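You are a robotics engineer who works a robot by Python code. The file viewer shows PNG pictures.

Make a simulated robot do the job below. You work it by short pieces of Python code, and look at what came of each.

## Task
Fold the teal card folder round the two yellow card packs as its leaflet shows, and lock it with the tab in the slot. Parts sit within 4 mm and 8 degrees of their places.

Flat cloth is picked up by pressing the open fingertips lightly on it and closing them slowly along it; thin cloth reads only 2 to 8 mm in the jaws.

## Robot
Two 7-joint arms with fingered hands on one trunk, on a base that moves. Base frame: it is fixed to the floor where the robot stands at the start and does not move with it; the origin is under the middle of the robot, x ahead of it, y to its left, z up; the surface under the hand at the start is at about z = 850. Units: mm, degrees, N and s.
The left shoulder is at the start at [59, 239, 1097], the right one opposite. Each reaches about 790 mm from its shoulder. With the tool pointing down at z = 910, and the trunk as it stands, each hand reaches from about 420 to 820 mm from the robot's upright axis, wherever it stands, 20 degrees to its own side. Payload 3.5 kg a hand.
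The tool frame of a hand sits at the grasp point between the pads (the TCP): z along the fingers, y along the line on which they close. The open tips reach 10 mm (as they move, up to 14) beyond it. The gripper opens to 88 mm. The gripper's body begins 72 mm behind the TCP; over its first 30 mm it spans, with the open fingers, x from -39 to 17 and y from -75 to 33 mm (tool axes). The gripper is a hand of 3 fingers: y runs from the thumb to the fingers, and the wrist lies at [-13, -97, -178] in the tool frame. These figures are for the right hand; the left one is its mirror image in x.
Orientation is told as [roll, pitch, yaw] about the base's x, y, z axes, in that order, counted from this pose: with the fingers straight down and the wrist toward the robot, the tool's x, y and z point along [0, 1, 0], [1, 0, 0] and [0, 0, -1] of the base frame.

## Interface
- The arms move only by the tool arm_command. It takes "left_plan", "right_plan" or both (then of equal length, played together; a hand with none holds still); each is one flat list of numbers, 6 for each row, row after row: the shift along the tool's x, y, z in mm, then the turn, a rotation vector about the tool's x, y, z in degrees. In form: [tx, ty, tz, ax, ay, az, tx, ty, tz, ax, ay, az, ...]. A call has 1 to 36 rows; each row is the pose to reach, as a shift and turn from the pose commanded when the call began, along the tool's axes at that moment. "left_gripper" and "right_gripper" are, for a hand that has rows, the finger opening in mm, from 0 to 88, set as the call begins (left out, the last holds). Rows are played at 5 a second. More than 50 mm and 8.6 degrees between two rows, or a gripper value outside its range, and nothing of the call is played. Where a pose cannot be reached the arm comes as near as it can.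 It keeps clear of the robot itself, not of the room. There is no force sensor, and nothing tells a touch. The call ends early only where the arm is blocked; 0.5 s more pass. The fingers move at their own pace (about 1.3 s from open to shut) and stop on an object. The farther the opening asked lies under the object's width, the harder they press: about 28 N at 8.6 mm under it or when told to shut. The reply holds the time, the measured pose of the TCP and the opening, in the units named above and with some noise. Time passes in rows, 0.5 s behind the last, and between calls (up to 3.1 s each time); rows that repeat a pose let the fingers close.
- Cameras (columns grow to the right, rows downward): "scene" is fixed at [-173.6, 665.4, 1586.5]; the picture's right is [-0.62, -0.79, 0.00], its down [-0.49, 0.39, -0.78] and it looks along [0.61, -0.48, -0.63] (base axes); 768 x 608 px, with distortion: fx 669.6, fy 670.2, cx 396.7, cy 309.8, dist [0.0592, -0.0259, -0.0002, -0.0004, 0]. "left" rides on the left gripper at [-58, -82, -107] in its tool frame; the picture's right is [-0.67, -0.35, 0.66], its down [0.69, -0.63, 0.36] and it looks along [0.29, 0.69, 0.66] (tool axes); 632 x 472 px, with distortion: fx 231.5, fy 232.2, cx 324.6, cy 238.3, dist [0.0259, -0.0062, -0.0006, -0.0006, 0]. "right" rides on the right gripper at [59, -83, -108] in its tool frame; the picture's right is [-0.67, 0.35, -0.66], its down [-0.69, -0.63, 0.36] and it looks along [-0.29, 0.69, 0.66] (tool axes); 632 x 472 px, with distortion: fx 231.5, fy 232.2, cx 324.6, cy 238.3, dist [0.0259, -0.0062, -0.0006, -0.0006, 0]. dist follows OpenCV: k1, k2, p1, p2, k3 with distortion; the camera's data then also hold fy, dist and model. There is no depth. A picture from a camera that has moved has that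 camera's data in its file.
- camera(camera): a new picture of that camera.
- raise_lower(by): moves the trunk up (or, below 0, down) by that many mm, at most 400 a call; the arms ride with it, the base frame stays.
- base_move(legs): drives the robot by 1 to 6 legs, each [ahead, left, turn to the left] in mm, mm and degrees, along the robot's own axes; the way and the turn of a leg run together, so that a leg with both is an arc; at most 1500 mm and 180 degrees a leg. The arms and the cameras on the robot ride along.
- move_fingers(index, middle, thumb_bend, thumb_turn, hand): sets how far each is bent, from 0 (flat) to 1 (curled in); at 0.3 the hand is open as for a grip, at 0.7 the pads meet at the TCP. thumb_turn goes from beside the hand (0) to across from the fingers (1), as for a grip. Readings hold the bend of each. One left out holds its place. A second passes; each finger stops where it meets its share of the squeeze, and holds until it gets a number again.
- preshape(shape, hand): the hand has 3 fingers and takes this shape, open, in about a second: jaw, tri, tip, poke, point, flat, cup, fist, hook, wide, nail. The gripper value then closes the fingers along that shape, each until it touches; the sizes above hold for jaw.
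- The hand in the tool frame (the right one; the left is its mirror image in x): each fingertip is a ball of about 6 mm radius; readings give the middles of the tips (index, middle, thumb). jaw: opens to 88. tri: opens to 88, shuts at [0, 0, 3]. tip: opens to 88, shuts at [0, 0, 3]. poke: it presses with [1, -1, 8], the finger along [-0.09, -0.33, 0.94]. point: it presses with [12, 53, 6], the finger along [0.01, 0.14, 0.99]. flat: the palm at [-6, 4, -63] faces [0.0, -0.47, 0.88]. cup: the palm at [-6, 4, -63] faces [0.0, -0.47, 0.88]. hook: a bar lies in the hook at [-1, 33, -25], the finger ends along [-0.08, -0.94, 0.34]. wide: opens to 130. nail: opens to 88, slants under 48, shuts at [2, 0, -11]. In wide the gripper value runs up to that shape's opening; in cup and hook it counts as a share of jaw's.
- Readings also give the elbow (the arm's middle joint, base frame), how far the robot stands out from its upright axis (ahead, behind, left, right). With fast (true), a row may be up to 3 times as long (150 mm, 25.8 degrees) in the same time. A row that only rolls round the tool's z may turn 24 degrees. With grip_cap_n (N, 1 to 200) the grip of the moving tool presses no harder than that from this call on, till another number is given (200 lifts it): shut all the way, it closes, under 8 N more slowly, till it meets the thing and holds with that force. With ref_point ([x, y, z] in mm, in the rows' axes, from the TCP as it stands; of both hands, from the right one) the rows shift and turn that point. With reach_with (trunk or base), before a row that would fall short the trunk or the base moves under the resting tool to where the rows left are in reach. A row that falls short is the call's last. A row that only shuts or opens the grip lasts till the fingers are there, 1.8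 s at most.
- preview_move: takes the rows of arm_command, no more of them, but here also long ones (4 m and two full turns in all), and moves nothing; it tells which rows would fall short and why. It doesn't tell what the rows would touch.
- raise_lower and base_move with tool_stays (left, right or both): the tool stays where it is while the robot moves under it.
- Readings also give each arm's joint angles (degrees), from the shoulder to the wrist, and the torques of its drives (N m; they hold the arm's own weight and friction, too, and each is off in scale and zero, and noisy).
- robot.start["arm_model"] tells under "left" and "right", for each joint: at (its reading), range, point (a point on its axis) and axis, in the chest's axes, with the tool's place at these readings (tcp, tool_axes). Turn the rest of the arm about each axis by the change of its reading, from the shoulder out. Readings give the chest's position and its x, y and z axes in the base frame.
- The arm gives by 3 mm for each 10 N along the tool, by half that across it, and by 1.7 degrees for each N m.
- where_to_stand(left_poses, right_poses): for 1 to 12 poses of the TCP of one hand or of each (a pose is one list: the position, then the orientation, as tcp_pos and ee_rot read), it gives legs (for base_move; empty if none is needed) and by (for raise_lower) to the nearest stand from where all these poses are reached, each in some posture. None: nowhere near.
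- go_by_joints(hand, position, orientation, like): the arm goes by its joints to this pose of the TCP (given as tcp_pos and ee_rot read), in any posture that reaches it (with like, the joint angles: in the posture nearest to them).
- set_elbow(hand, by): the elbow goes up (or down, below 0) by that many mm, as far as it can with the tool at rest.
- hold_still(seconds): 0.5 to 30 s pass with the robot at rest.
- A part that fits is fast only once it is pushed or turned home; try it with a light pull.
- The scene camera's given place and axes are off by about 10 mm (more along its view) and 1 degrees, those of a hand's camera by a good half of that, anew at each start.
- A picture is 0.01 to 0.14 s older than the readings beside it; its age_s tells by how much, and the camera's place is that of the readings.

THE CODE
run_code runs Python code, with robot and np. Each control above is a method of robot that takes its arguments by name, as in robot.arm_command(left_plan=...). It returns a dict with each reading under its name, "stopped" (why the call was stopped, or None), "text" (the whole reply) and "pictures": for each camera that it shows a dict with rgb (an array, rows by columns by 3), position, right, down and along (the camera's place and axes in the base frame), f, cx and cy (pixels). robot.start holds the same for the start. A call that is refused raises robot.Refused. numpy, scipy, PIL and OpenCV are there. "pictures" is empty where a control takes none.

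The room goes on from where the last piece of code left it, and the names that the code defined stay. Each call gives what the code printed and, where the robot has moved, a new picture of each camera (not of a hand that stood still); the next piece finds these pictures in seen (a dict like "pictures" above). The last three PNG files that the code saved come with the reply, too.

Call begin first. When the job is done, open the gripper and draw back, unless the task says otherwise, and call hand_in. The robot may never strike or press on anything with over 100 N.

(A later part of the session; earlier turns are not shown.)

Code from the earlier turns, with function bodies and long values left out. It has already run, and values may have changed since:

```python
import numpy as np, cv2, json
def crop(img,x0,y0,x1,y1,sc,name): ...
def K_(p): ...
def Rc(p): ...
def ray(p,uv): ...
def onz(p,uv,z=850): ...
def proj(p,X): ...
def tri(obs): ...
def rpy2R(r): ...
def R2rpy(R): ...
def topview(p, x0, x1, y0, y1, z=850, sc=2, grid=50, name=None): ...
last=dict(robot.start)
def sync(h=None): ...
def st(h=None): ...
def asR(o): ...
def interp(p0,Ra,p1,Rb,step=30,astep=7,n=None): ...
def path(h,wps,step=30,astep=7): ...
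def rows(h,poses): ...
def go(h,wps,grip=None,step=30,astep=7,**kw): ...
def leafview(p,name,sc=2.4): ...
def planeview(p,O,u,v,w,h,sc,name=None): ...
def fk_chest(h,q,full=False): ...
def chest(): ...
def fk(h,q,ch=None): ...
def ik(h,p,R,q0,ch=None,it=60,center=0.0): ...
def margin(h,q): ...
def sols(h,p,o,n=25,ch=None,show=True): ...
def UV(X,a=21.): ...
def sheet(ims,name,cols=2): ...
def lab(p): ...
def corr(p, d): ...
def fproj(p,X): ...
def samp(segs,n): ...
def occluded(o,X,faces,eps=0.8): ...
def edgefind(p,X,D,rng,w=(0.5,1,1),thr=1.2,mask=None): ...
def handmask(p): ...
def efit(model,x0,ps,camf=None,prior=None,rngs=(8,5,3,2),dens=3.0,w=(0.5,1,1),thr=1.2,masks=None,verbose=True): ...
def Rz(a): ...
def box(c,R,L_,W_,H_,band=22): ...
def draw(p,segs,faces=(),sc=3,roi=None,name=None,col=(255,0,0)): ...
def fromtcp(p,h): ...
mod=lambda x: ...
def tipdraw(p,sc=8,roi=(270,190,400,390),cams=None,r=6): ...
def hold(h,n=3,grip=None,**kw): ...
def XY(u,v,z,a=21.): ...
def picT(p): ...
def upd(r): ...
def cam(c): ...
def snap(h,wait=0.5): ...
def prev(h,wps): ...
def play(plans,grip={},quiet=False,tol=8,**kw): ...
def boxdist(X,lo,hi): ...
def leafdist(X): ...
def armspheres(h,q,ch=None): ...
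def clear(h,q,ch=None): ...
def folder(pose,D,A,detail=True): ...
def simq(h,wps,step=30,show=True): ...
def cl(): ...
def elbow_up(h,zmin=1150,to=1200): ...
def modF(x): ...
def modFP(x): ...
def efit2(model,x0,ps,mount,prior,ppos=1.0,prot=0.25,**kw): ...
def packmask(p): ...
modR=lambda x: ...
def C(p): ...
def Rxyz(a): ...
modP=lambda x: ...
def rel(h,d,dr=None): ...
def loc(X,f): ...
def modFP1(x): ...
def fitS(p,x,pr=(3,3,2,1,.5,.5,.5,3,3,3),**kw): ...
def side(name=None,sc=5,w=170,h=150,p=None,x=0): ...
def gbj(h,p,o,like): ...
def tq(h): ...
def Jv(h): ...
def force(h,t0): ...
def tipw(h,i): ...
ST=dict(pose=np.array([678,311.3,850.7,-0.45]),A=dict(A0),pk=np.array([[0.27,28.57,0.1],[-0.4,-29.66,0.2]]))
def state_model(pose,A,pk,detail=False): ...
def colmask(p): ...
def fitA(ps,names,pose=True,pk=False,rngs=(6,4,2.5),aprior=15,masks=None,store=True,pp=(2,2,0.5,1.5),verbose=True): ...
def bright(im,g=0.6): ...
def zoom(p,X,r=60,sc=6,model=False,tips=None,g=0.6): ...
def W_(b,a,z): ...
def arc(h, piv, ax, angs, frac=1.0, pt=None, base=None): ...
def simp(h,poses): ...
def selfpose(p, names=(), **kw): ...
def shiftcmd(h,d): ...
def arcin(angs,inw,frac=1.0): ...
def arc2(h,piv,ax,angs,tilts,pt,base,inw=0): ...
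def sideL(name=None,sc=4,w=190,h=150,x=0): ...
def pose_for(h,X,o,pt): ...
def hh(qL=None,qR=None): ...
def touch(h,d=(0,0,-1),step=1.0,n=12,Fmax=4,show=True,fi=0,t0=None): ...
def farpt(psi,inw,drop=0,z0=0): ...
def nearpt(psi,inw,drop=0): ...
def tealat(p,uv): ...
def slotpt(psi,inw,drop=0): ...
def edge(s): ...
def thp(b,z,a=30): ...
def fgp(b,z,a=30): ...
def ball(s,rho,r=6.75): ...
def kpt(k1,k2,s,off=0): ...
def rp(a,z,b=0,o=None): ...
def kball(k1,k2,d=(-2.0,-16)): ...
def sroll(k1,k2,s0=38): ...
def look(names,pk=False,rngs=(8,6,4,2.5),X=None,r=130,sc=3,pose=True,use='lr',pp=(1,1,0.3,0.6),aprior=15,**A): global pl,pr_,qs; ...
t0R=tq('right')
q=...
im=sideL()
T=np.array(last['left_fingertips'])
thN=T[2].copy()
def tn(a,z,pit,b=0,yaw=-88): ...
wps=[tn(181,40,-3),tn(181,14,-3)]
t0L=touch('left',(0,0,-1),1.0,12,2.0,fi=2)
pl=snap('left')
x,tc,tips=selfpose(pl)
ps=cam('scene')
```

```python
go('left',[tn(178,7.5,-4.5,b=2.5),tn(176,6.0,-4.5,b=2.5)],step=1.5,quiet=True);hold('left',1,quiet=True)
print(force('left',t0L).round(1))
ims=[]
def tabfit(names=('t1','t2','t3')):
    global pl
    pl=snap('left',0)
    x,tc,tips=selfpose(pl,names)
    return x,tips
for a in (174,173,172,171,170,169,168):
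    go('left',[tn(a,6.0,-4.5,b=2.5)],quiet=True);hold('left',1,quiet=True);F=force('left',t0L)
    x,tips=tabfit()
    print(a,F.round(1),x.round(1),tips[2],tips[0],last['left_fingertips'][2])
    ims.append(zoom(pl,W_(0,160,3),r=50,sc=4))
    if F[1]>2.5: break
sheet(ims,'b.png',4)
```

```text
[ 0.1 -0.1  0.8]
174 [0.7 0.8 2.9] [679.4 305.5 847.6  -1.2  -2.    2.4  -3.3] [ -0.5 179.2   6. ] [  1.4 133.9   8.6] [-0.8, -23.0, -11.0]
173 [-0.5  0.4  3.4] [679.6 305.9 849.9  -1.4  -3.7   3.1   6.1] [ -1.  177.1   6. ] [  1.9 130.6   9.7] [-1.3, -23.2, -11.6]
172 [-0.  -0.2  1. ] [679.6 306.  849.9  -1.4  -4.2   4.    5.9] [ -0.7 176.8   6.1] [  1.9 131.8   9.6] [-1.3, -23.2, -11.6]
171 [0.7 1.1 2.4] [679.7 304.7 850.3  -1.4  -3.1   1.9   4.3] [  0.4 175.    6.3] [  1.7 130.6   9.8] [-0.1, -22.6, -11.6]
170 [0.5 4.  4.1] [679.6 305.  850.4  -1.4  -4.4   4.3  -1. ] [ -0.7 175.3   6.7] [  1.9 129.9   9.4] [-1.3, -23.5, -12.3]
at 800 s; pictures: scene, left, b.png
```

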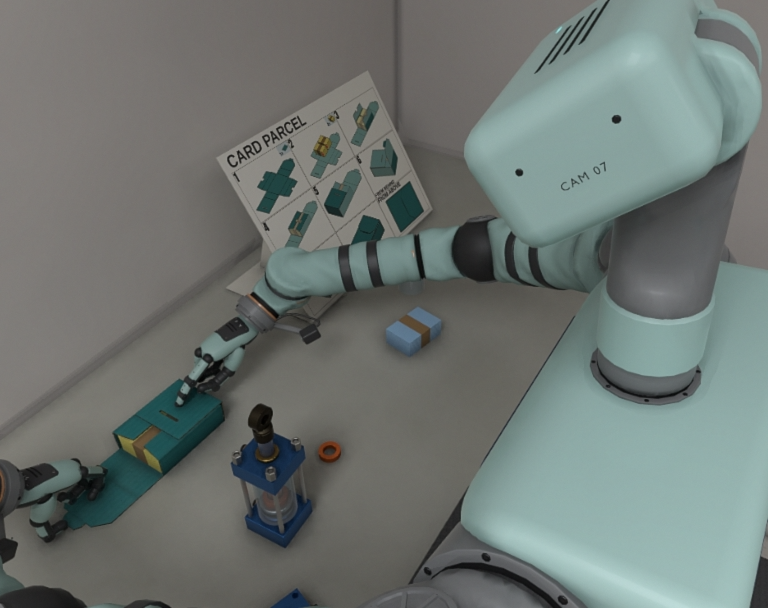

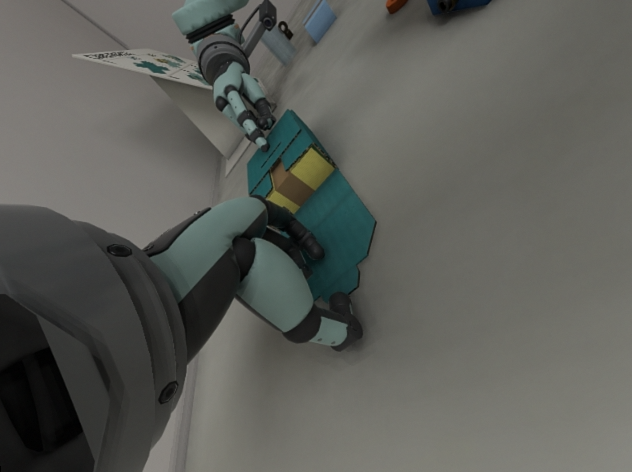

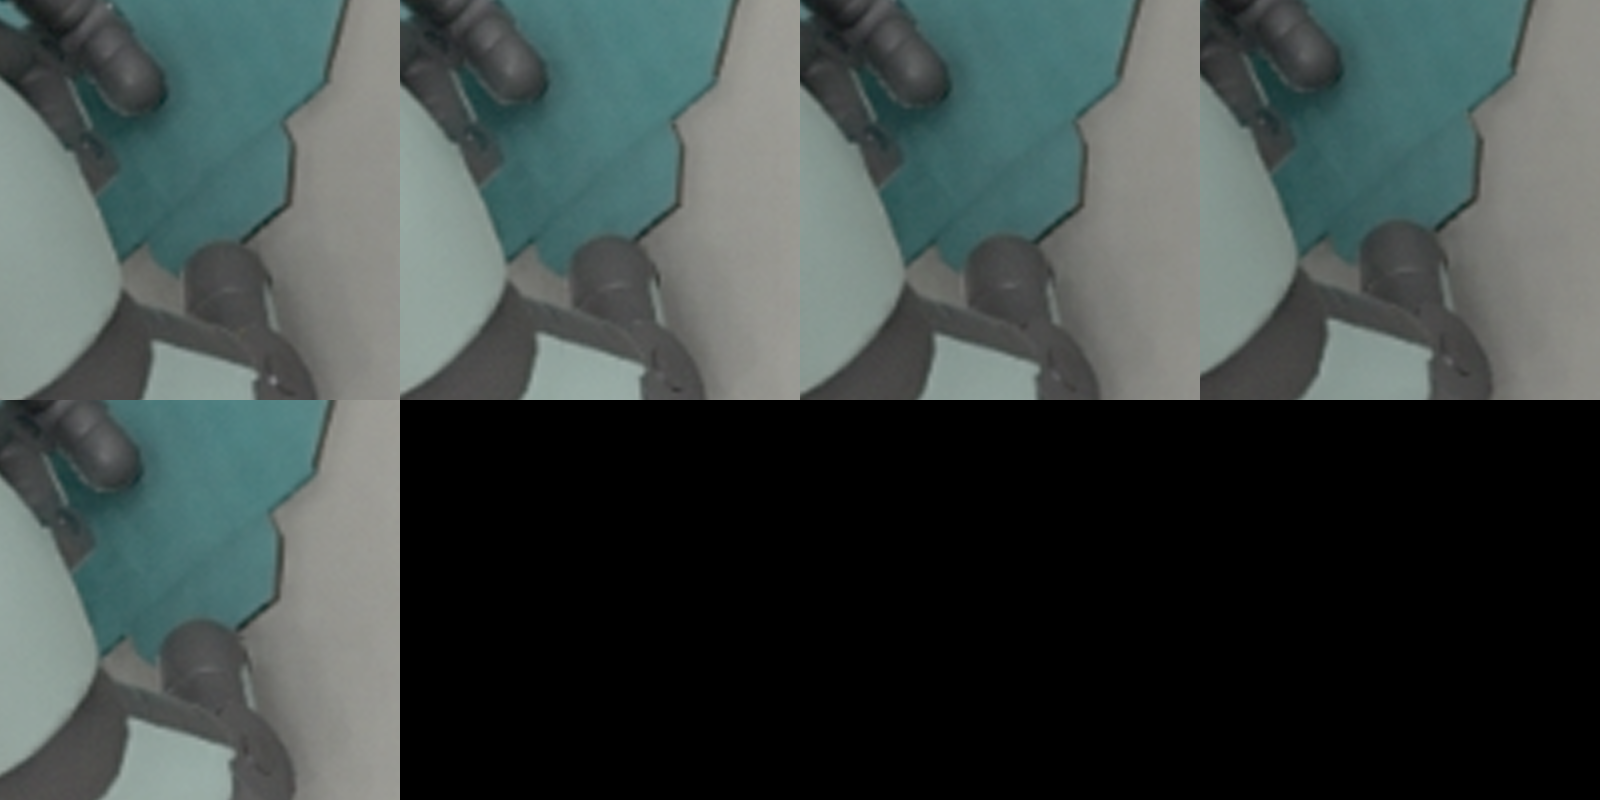

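```python
def tnp(a,z,z0=6.5,p0=-4.5,b=2.5):
    # thumb ball at (a,z); pitch keeps the index just over the lid
    return tn(a,z,p0+np.degrees(np.arcsin(max(z-z0,0)/44.7))*1.0+(1.5 if z>z0+2 else 0),b=b)
ims=[]
for a,z in[(169.8,8),(169.4,10),(168.6,12)]:
    go('left',[tnp(a,z)],step=1,astep=2,quiet=True);hold('left',1,quiet=True);F=force('left',t0L)
    x,tips=tabfit()
    print(a,F.round(1),x.round(1),tips[2],tips[0],last['left_fingertips'][2])
    ims.append(zoom(pl,W_(0,160,3),r=50,sc=4));ps=cam('scene');ims.append(zoom(ps,W_(0,160,3),r=50,sc=4))
sheet(ims,'b.png',4)
```

```text
169.8 [0.4 2.4 2.3] [679.1 305.1 849.2  -1.4  -5.6   6.3   7. ] [ -0.8 174.4   6.3] [  1.8 129.7   9.3] [-1.3, -22.9, -10.9]
169.4 [-1.3  2.9  2.9] [678.9 305.6 848.6  -1.5  -4.9   5.   17.3] [ -0.7 173.7   9.5] [  1.8 128.9   9.3] [-1.3, -22.9, -10.9]
168.6 [-0.4  0.7  2.4] [678.1 305.2 850.3  -1.6  -5.    4.9  -2.9] [  0.1 171.1  11.3] [  1.4 128.8   7.6] [-0.5, -22.0, -11.0]
at 804 s; pictures: scene, right, left, b.png
```

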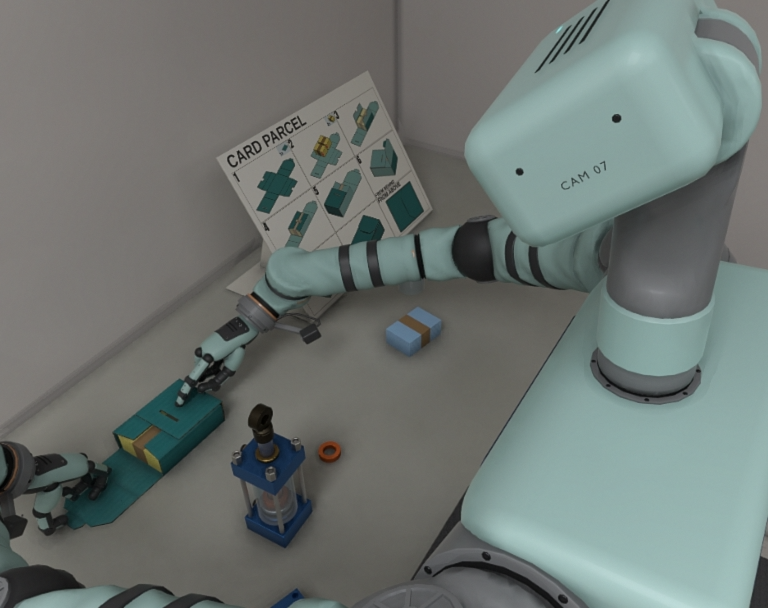

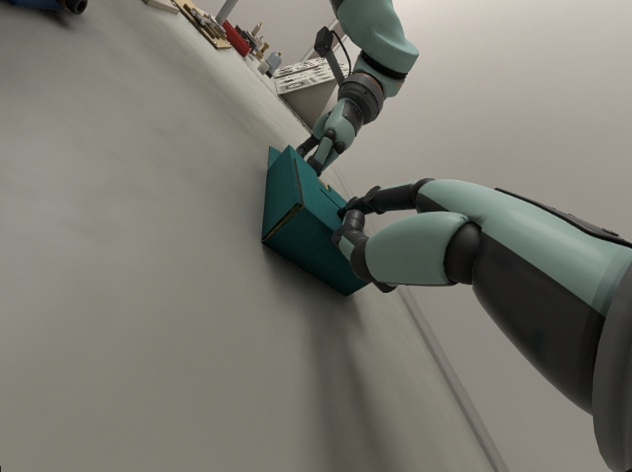

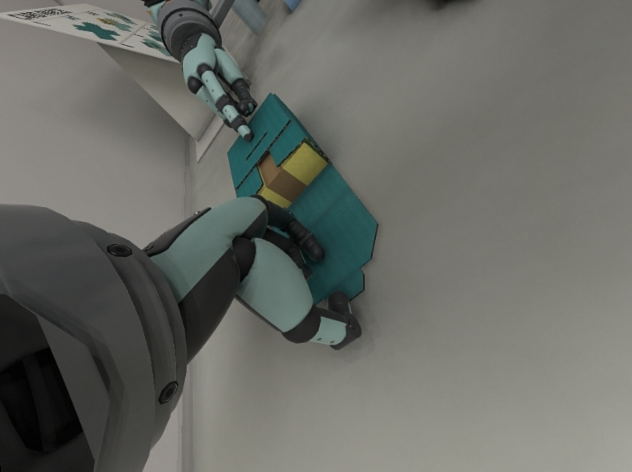

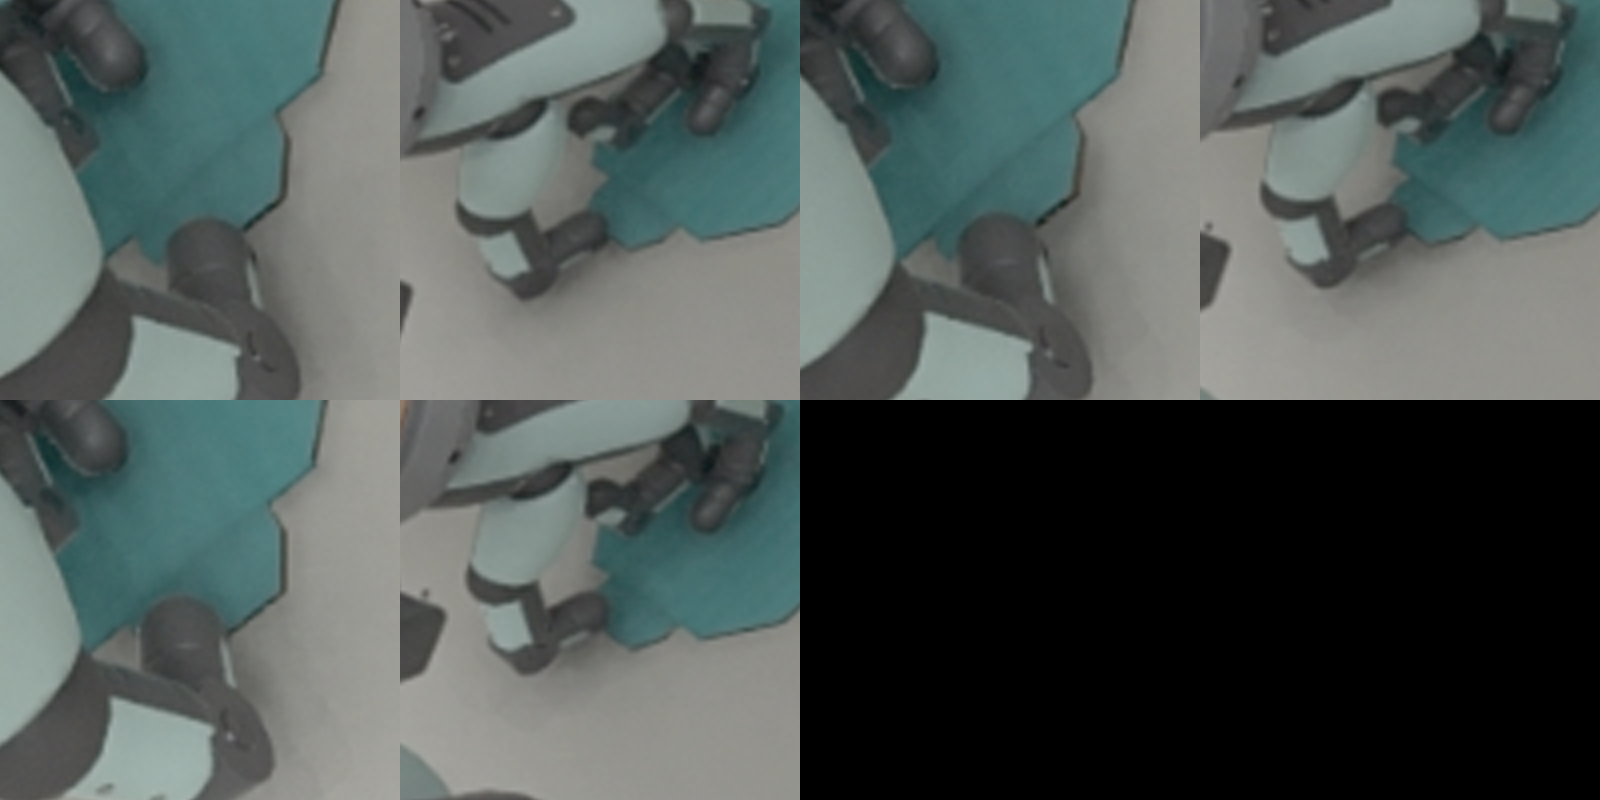

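```python
go('left',[tn(182,30,0,b=2.5)],step=6,quiet=True)
hold('left',5,grip=45,quiet=True)
upd(robot.move_fingers(hand='left',index=0.95))
hold('left',2,quiet=True)
T=np.array(last['left_fingertips']);print(T,last['left_bend'])
thN=T[2].copy()
go('left',[tn(178,13,6,b=2.5)],step=5)
t0L=touch('left',(0,0,-1),1.0,12,2.0,fi=2)
x,tips=tabfit(());print(x.round(1),tips);cl()
ps=cam('scene')
sheet([zoom(pl,W_(0,160,3),r=75,sc=6),zoom(ps,W_(0,160,3),r=75,sc=6)],'b.png',2)
```

```text
[[ -3.7  -7.2 -32.7]
 [  8.2  -3.2 -38.7]
 [  0.  -29.6 -10.9]] [0.89, 0.93, 0.38, 1.0]
l [685.7, 457.7, 849.0] [0.0, 6.0, -88.1] err [ 0.2 -0.8 -1. ] [-0.  -0.  -0.1] gap 20.7 j [ 72  32 -65  42 130 -79 -52] elb [428.0, 619.0, 1104.0]
[  2.5 178.   11. ] [  0.9 176.3  11. ] [0.0, -29.6, -10.9] [ 0.2 -0.1 -0.5]
[  2.5 178.   10. ] [  2.2 177.1   8.2] [0.0, -29.6, -10.9] [ 0.4 -0.2 -0.8]
[  2.5 178.    9. ] [  1.2 177.    8.3] [0.0, -29.6, -10.9] [ 0.1  0.  -0.2]
[  2.5 178.    8. ] [  1.1 177.3   7.8] [0.0, -29.6, -10.9] [ 0.5  0.1 -0.2]
[  2.5 178.    7. ] [  1.8 178.3   5.6] [0.0, -29.6, -10.9] [ 0.2 -0.  -0.1]
[  2.5 178.    6. ] [  1.8 178.3   5.3] [0.0, -29.6, -10.9] [ 0.5 -0.1  2.3]
[678.9 307.5 849.7  -1.4] [array([ -2.6, 157.3,  34.7]), array([  9.6, 151.5,  31.3]), array([ -0.4, 180.2,   6.5])]
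clear {'left': ('rods', 47), 'right': ('leaf', 51)}
at 815 s; pictures: scene, left, b.png
```

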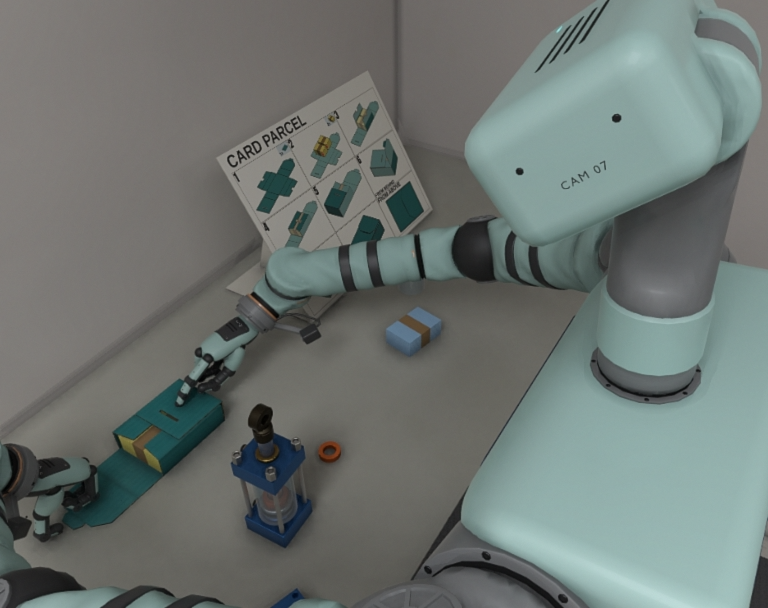

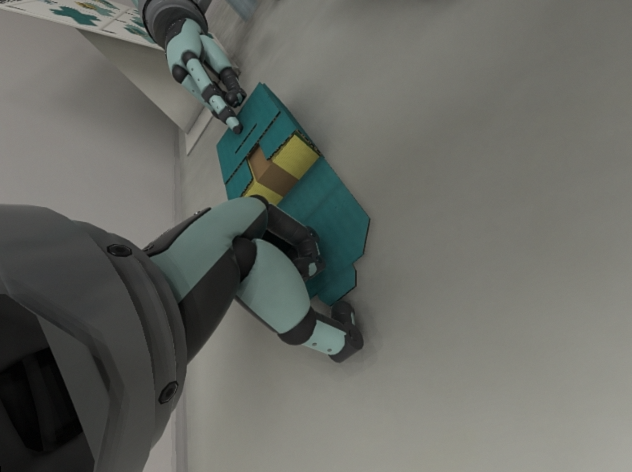

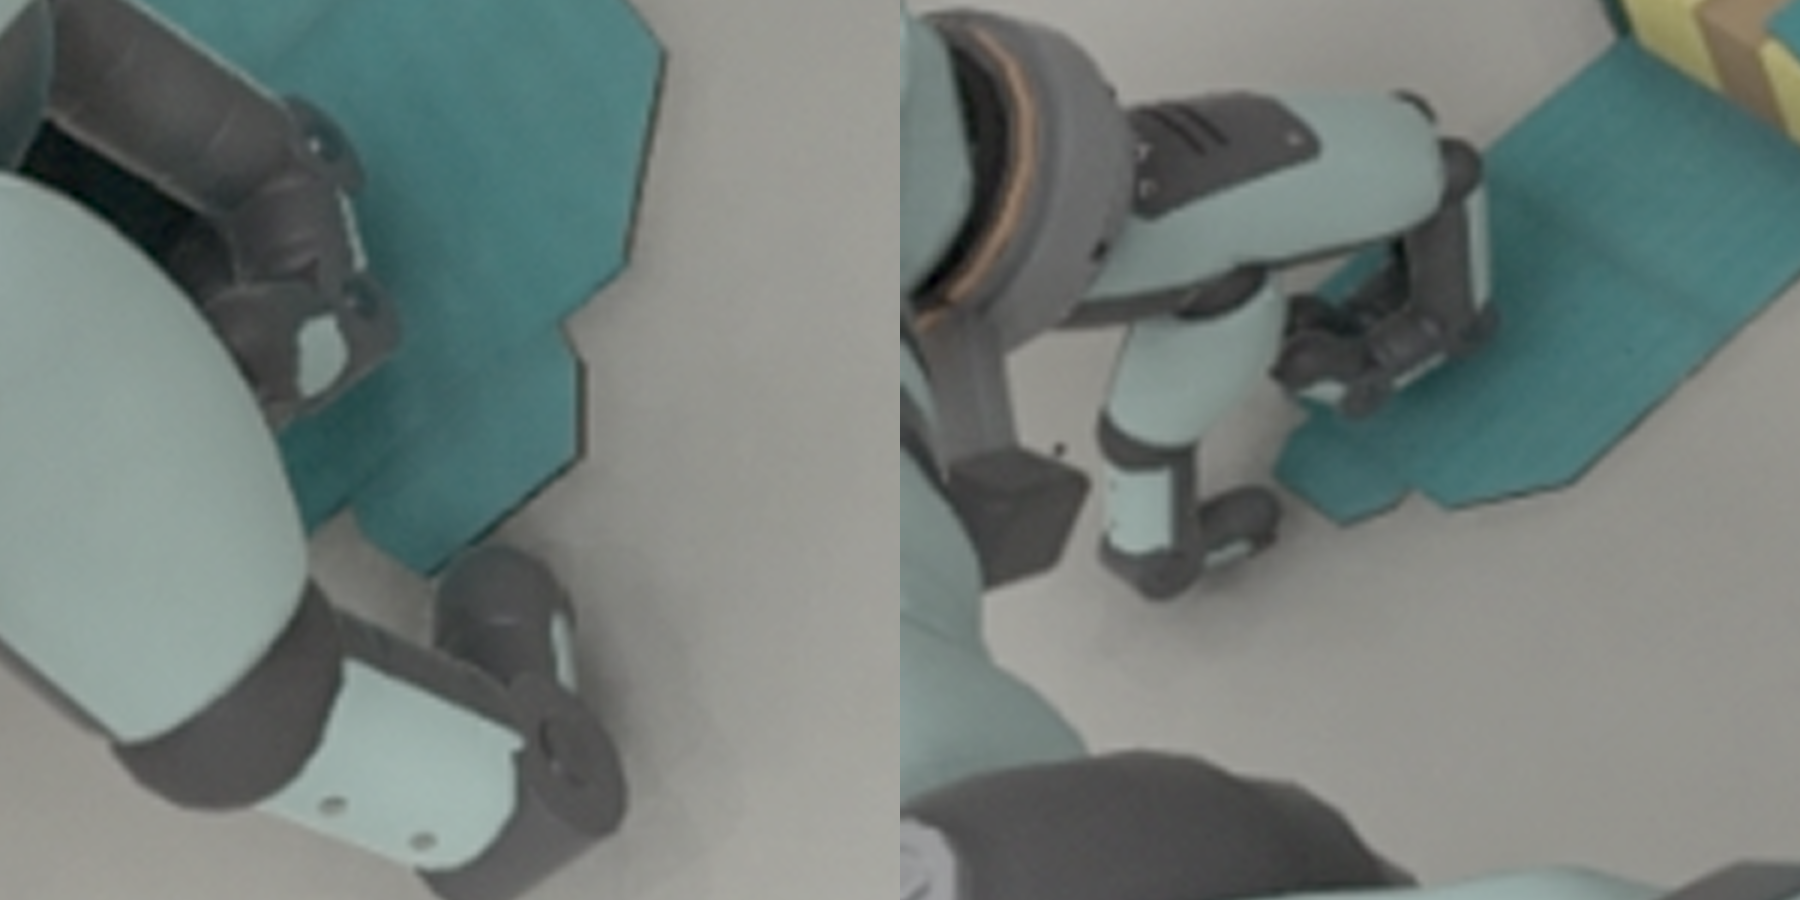

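```python
go('left',[tn(174,5.5,6,b=2.5)],step=1.5,quiet=True)
ims=[]
for a in (173,172,171,170,169,168,167):
    go('left',[tn(a,5.5,6,b=2.5)],quiet=True);hold('left',1,quiet=True);F=force('left',t0L)
    x,tips=tabfit(('t3',))
    print(a,F.round(1),x.round(1),tips[2],last['left_fingertips'][2])
    ims.append(zoom(pl,W_(0,160,3),r=50,sc=4))
    if F[1]>3.0: break
aC=a
sheet(ims,'b.png',4)
```

```text
173 [0.2 2.6 5.9] [678.5 307.4 850.6  -1.4  -2.2] [ -0.  175.9   6.8] [0.0, -29.6, -10.9]
172 [0.2 2.8 5.8] [679.2 305.8 849.5  -1.4  -4.8] [  0.2 174.5   6.8] [0.0, -29.6, -10.9]
171 [0.7 1.5 3.5] [679.1 306.3 851.1  -1.3 -15.3] [ -0.1 173.    6.7] [0.0, -29.6, -10.9]
170 [0.3 3.2 5.9] [678.7 306.  849.2  -1.4 -13.2] [ -0.  172.6   6.8] [0.0, -29.6, -10.9]
at 820 s; pictures: scene, left, b.png
```

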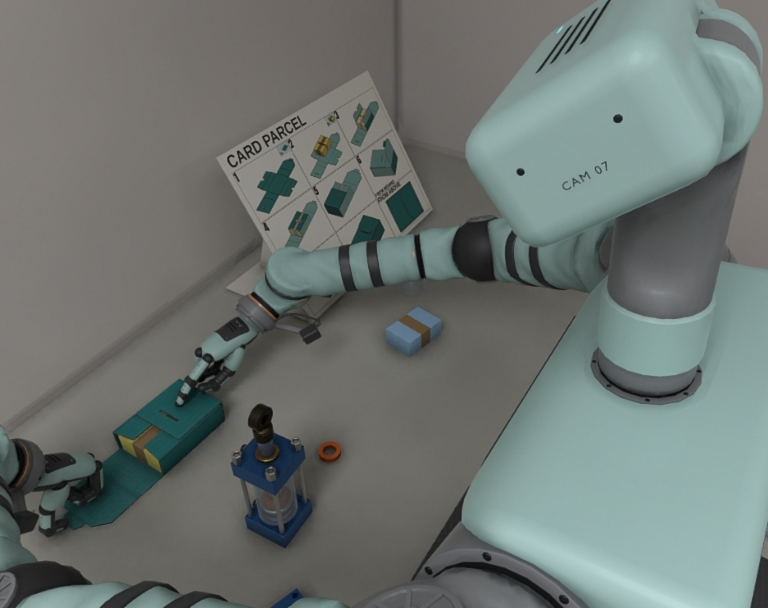

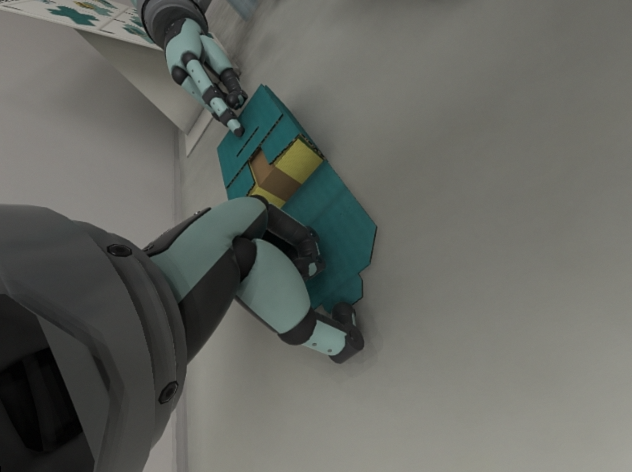

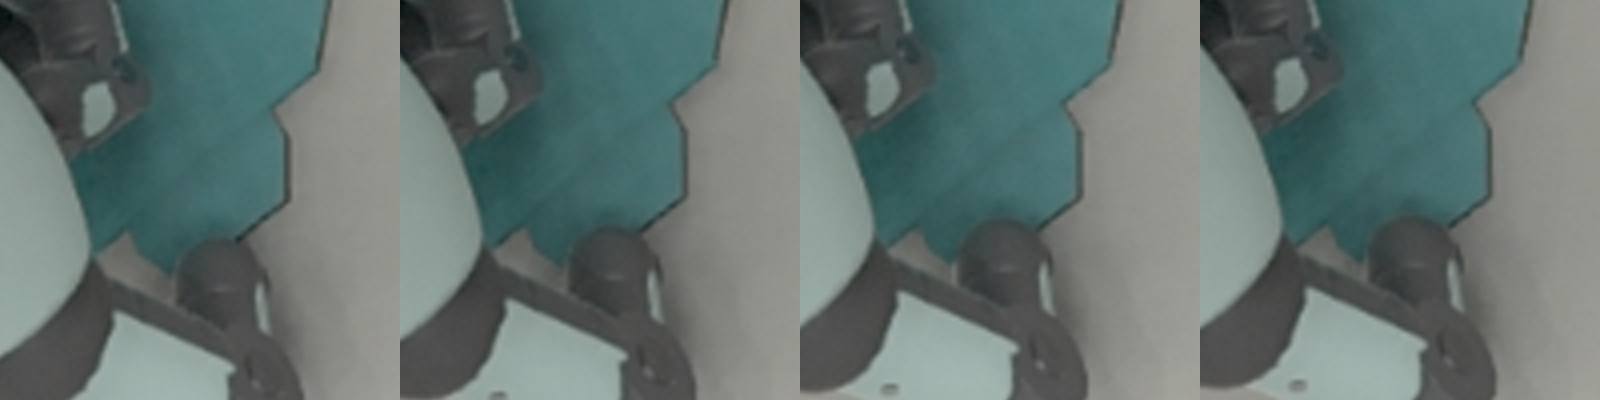

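```python
ims=[]
for a in (169,168,167,166,165):
    go('left',[tn(a,5.9,6,b=2.5)],quiet=True);hold('left',1,quiet=True);F=force('left',t0L)
    x,tips=tabfit(())
    print(a,F.round(1),round(F[1]-0.46*F[2],1),x.round(1),tips[2],last['left_fingertips'][2])
    ims.append(zoom(pl,W_(0,160,3),r=50,sc=4))
    if F[1]-0.46*F[2]>2.5: break
aC=a
sheet(ims,'b.png',4)
```

```text
169 [0.5 3.8 4.4] 1.8 [679.4 308.  850.8  -1.4] [  0.5 171.    7. ] [0.2, -30.2, -11.7]
168 [0.3 5.2 6.4] 2.3 [679.5 306.9 850.3  -1.4] [  0.5 171.7   7.5] [0.2, -30.2, -11.7]
167 [0.2 5.7 6.8] 2.6 [678.5 306.4 849.6  -1.5] [  0.7 171.6   7.8] [0.2, -30.2, -11.7]
at 823 s; pictures: scene, right, b.png
```

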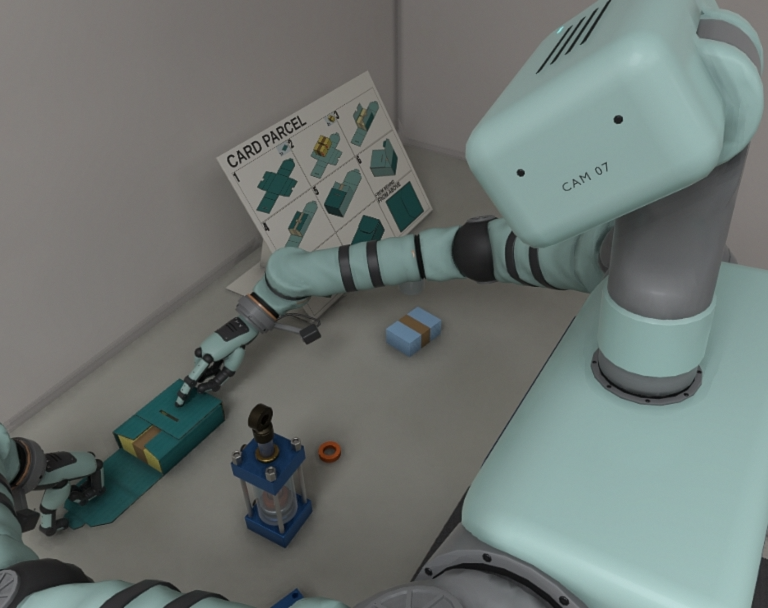

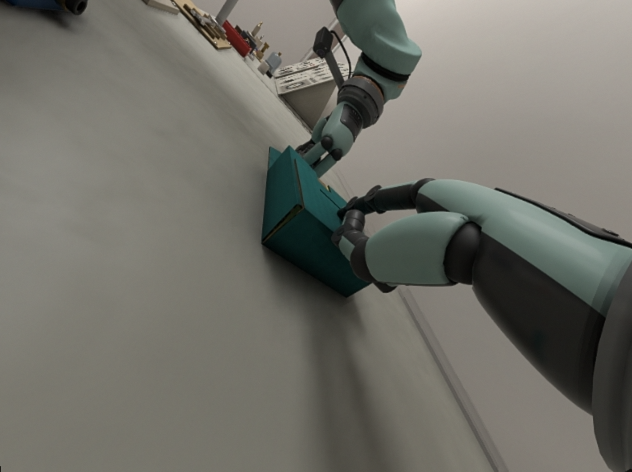

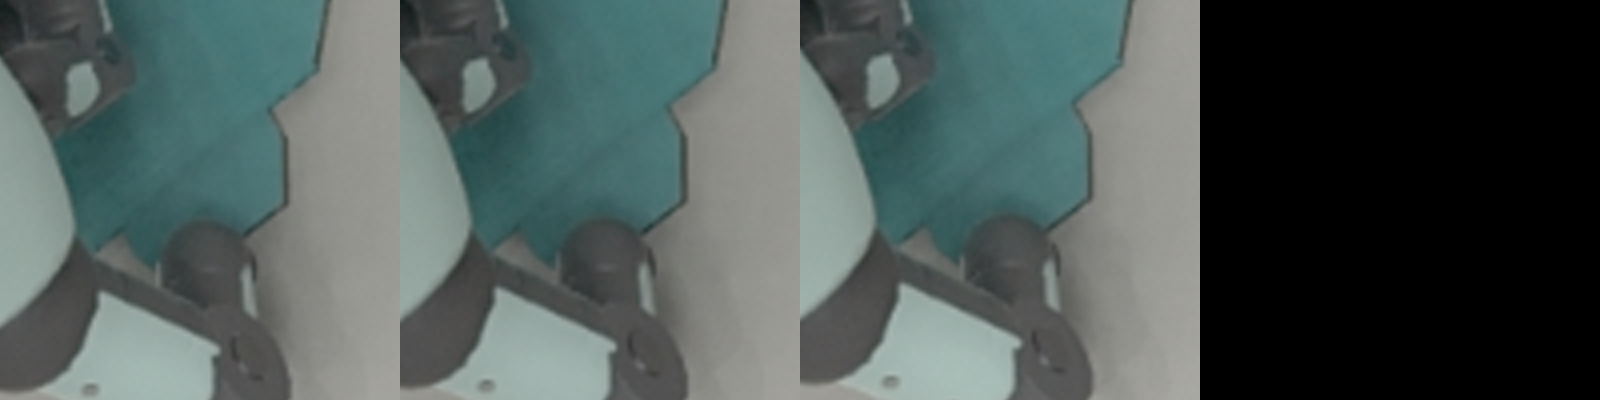

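```python
ims=[]
for a,z,p in[(167,8.5,6),(166.8,10.5,7),(166.2,12.5,9),(165,14.3,11)]:
    go('left',[tn(a,z,p,b=2.5)],step=1,astep=1.5,quiet=True);hold('left',1,quiet=True);F=force('left',t0L)
    ST['A']['t3']=np.degrees(np.arcsin((z-7)/13.4))
    x,tips=tabfit(('t3',))
    print(a,F.round(1),x.round(1),tips[2],last['left_fingertips'][2])
    ims.append(zoom(pl,W_(0,160,3),r=50,sc=4));ps=cam('scene');ims.append(zoom(ps,W_(0,160,3),r=50,sc=4))
    if F[1]<1.0: break
sheet(ims,'b.png',4)
```

```text
167 [0.7 4.2 0.9] [678.6 307.2 850.2  -1.3 -13.5] [  0.6 170.7   8.3] [0.2, -30.2, -11.7]
166.8 [ 0.8  3.6 -0.5] [680.4 306.4 848.8  -1.4   3.2] [ -0.  171.6  10.6] [0.2, -30.2, -11.7]
166.2 [ 0.5  4.  -0. ] [679.4 306.1 849.4  -1.5   8. ] [  0.  171.1  13.1] [0.2, -30.2, -11.7]
165 [ 0.5  4.  -0.1] [678.9 305.5 850.   -1.4  12. ] [  0.8 170.5  14.4] [0.7, -30.7, -11.3]
at 827 s; pictures: scene, left, b.png
```

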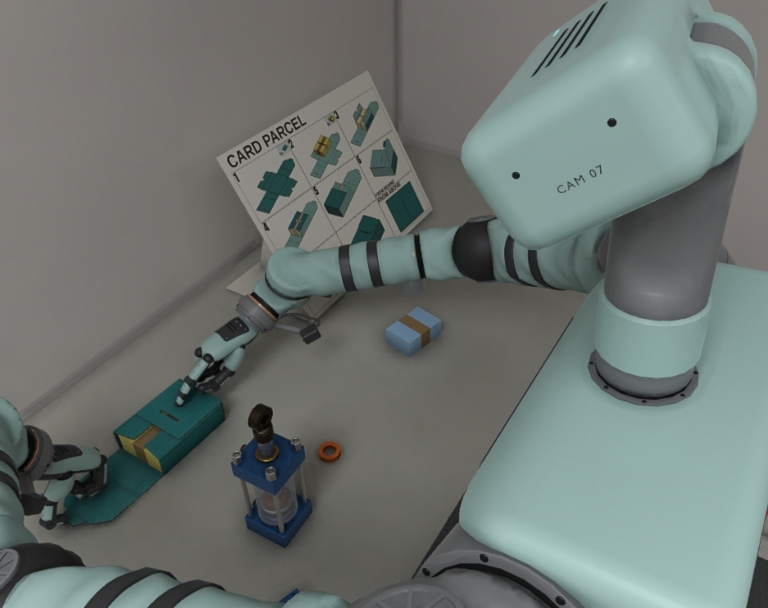

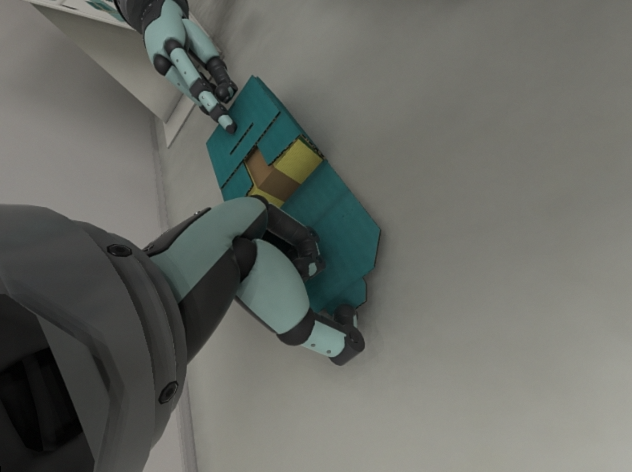

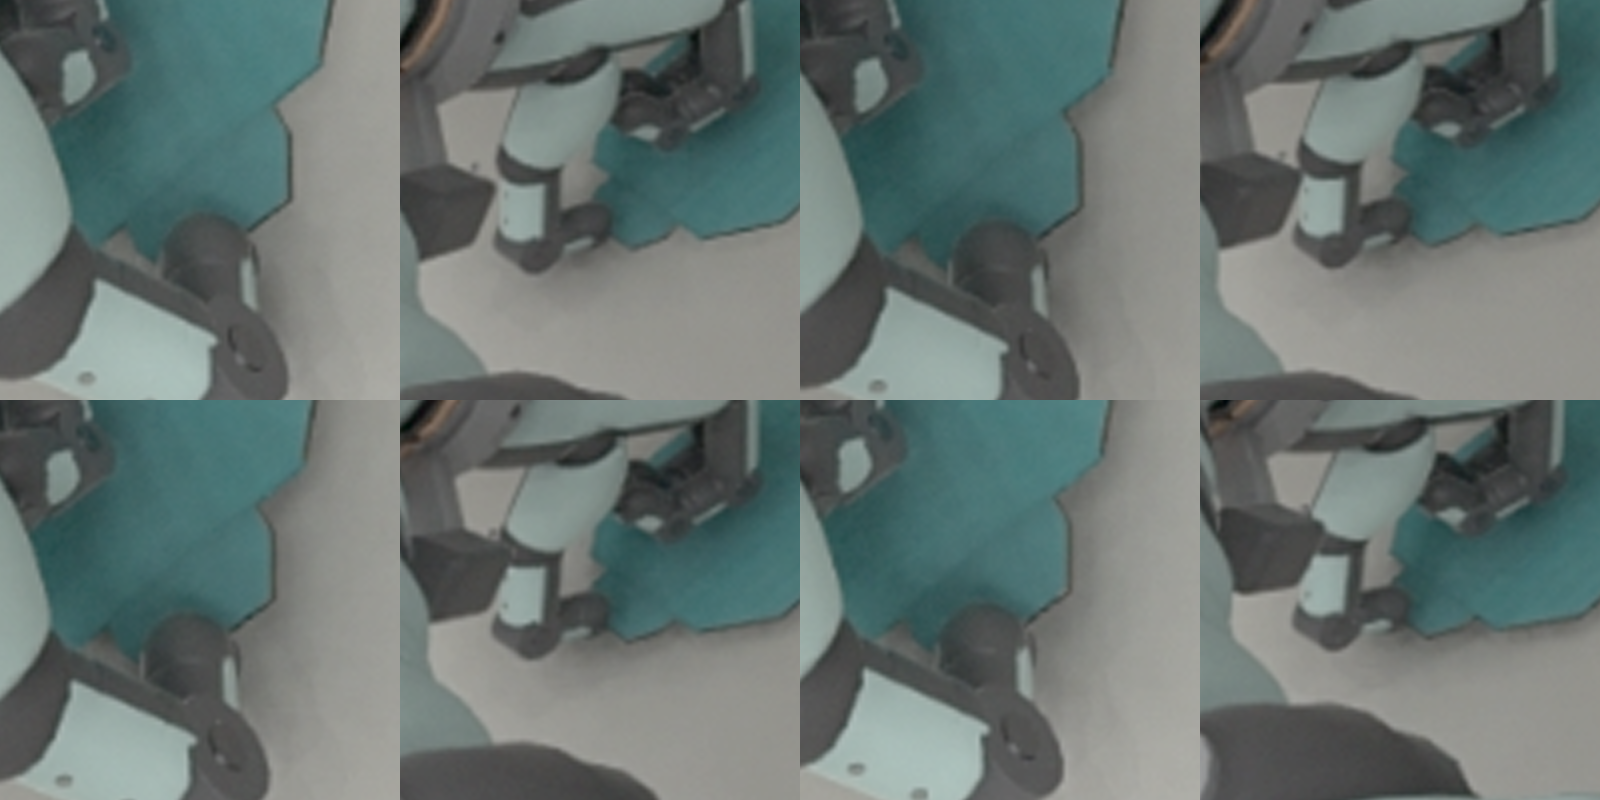

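```python
def arcN(th,feed,pit):
    # ball centre; nail point = ball + 8.3 mm at 30 deg ahead of straight down (at pitch 6)
    def off(p): 
        g=np.radians(30-(p-6));return np.array([-8.3*np.sin(g),-8.3*np.cos(g)])
    n0=np.array([165,14.3])+off(11)-[57.5,0];R0=np.linalg.norm(n0)-feed
    n=np.array([57.5,0])+R0*np.array([np.cos(np.radians(th)),np.sin(np.radians(th))])
    c=n-off(pit);return tn(c[0],c[1],pit,b=2.5)
plan=[(7,0,13),(11,0.3,16),(16,0.8,20),(21,1.5,24),(26,2.2,28),(31,3,32),(36,3.6,36)]
print([(q,c) for q,e,c in simp('left',[arcN(*x) for x in plan])][::2])
ims=[]
for x_ in plan:
    go('left',[arcN(*x_)],step=2.5,astep=2,quiet=True);hold('left',1,quiet=True);F=force('left',t0L)
    pl=snap('left',0);ps=cam('scene')
    X=tipw('left',2)
    print(x_,F.round(1),last['left_fingertips'][2])
    ims.append(zoom(ps,W_(0,130,20),r=80,sc=2.5))
sheet(ims+[cv2.resize(zoom(pl,X,r=100,sc=2),(400,400))],'b.png',4)
```

```text
[([76, 30, -72, 43, 128, -79, -47], ('rods', 65)), ([79, 29, -76, 44, 125, -81, -40], ('rods', 81)), ([83, 26, -80, 42, 123, -86, -33], ('rods', 98)), ([87, 20, -84, 37, 122, -91, -28], ('cyltop', 107))]
(7, 0, 13) [ 0.3  3.7 -0.2] [0.7, -30.7, -11.3]
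(11, 0.3, 16) [ 0.6  3.6 -0.2] [0.7, -30.7, -11.3]
(16, 0.8, 20) [-0.3 -0.5 -0.6] [-0.3, -28.9, -11.5]
(21, 1.5, 24) [-0.4 -0.4 -0.5] [-0.3, -28.9, -11.5]
(26, 2.2, 28) [-0.5 -0.7 -0.9] [-0.3, -28.9, -11.5]
(31, 3, 32) [-0.1 -0.7 -0.6] [-0.3, -28.9, -11.5]
(36, 3.6, 36) [-0.9 -0.9 -0.8] [-0.3, -28.9, -11.5]
at 838 s; pictures: scene, left, b.png
```

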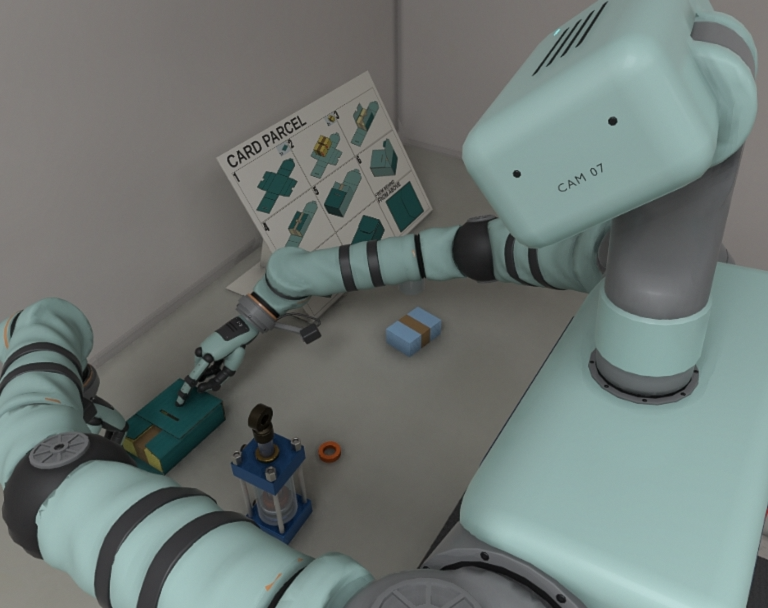

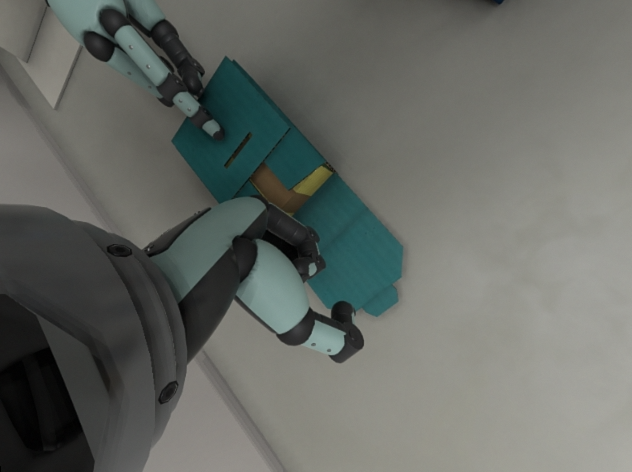

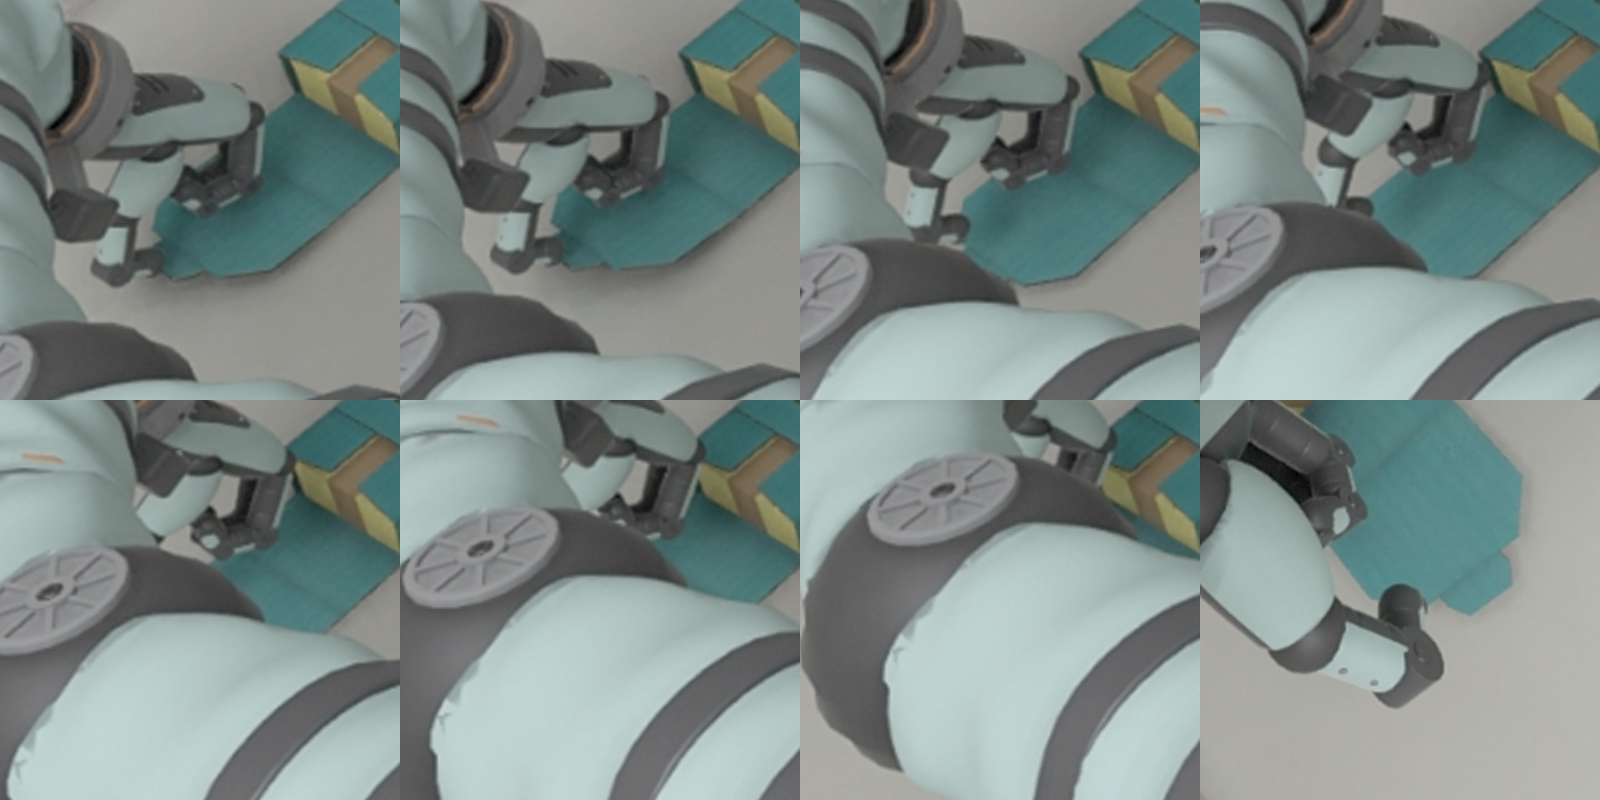

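```python
go('left',[tn(190,50,5,b=2.5)],step=12,astep=5)
ST['A'].update(t1=1,t2=1,t3=3)
look(['t1','t2','t3','k1','k2','n1','n2','f1','f2'],rngs=(6,4,2.5),X=W_(0,90,15),r=130,sc=3,pp=(2,3,0.3,1),aprior=5)
print(force('right',t0R).round(1),loc(tipw('right',0),ST['pose']).round(1));cl()
```

```text
l [685.8, 469.8, 886.4] [0.0, 5.4, -88.1] err [ 0.2 -0.5 -1.1] [ 0.4  0.  -0.1] gap 20.6 j [ 74  37 -66  48 133 -81 -49] elb [427.0, 638.0, 1127.0]
n [200, 120] med|r| 0.155 inl 0.82
pose [680.6 307.3 850.9  -0.9] {'t1': 0.8, 't2': 0.2, 't3': 3.3, 'k1': 88.0, 'k2': 92.0, 'n1': 87.2, 'n2': 93.5, 'f1': 87.0, 'f2': 94.4} pk  dv [[2.2, 0.1, -0.2], [-0.0, 0.6, 0.1]]
[ 0.8 -1.2  9.6] [  0.3 -22.7  39.6]
clear {'left': ('rods', 74), 'right': ('leaf', 51)}
at 841 s; pictures: scene, left, b.png
```

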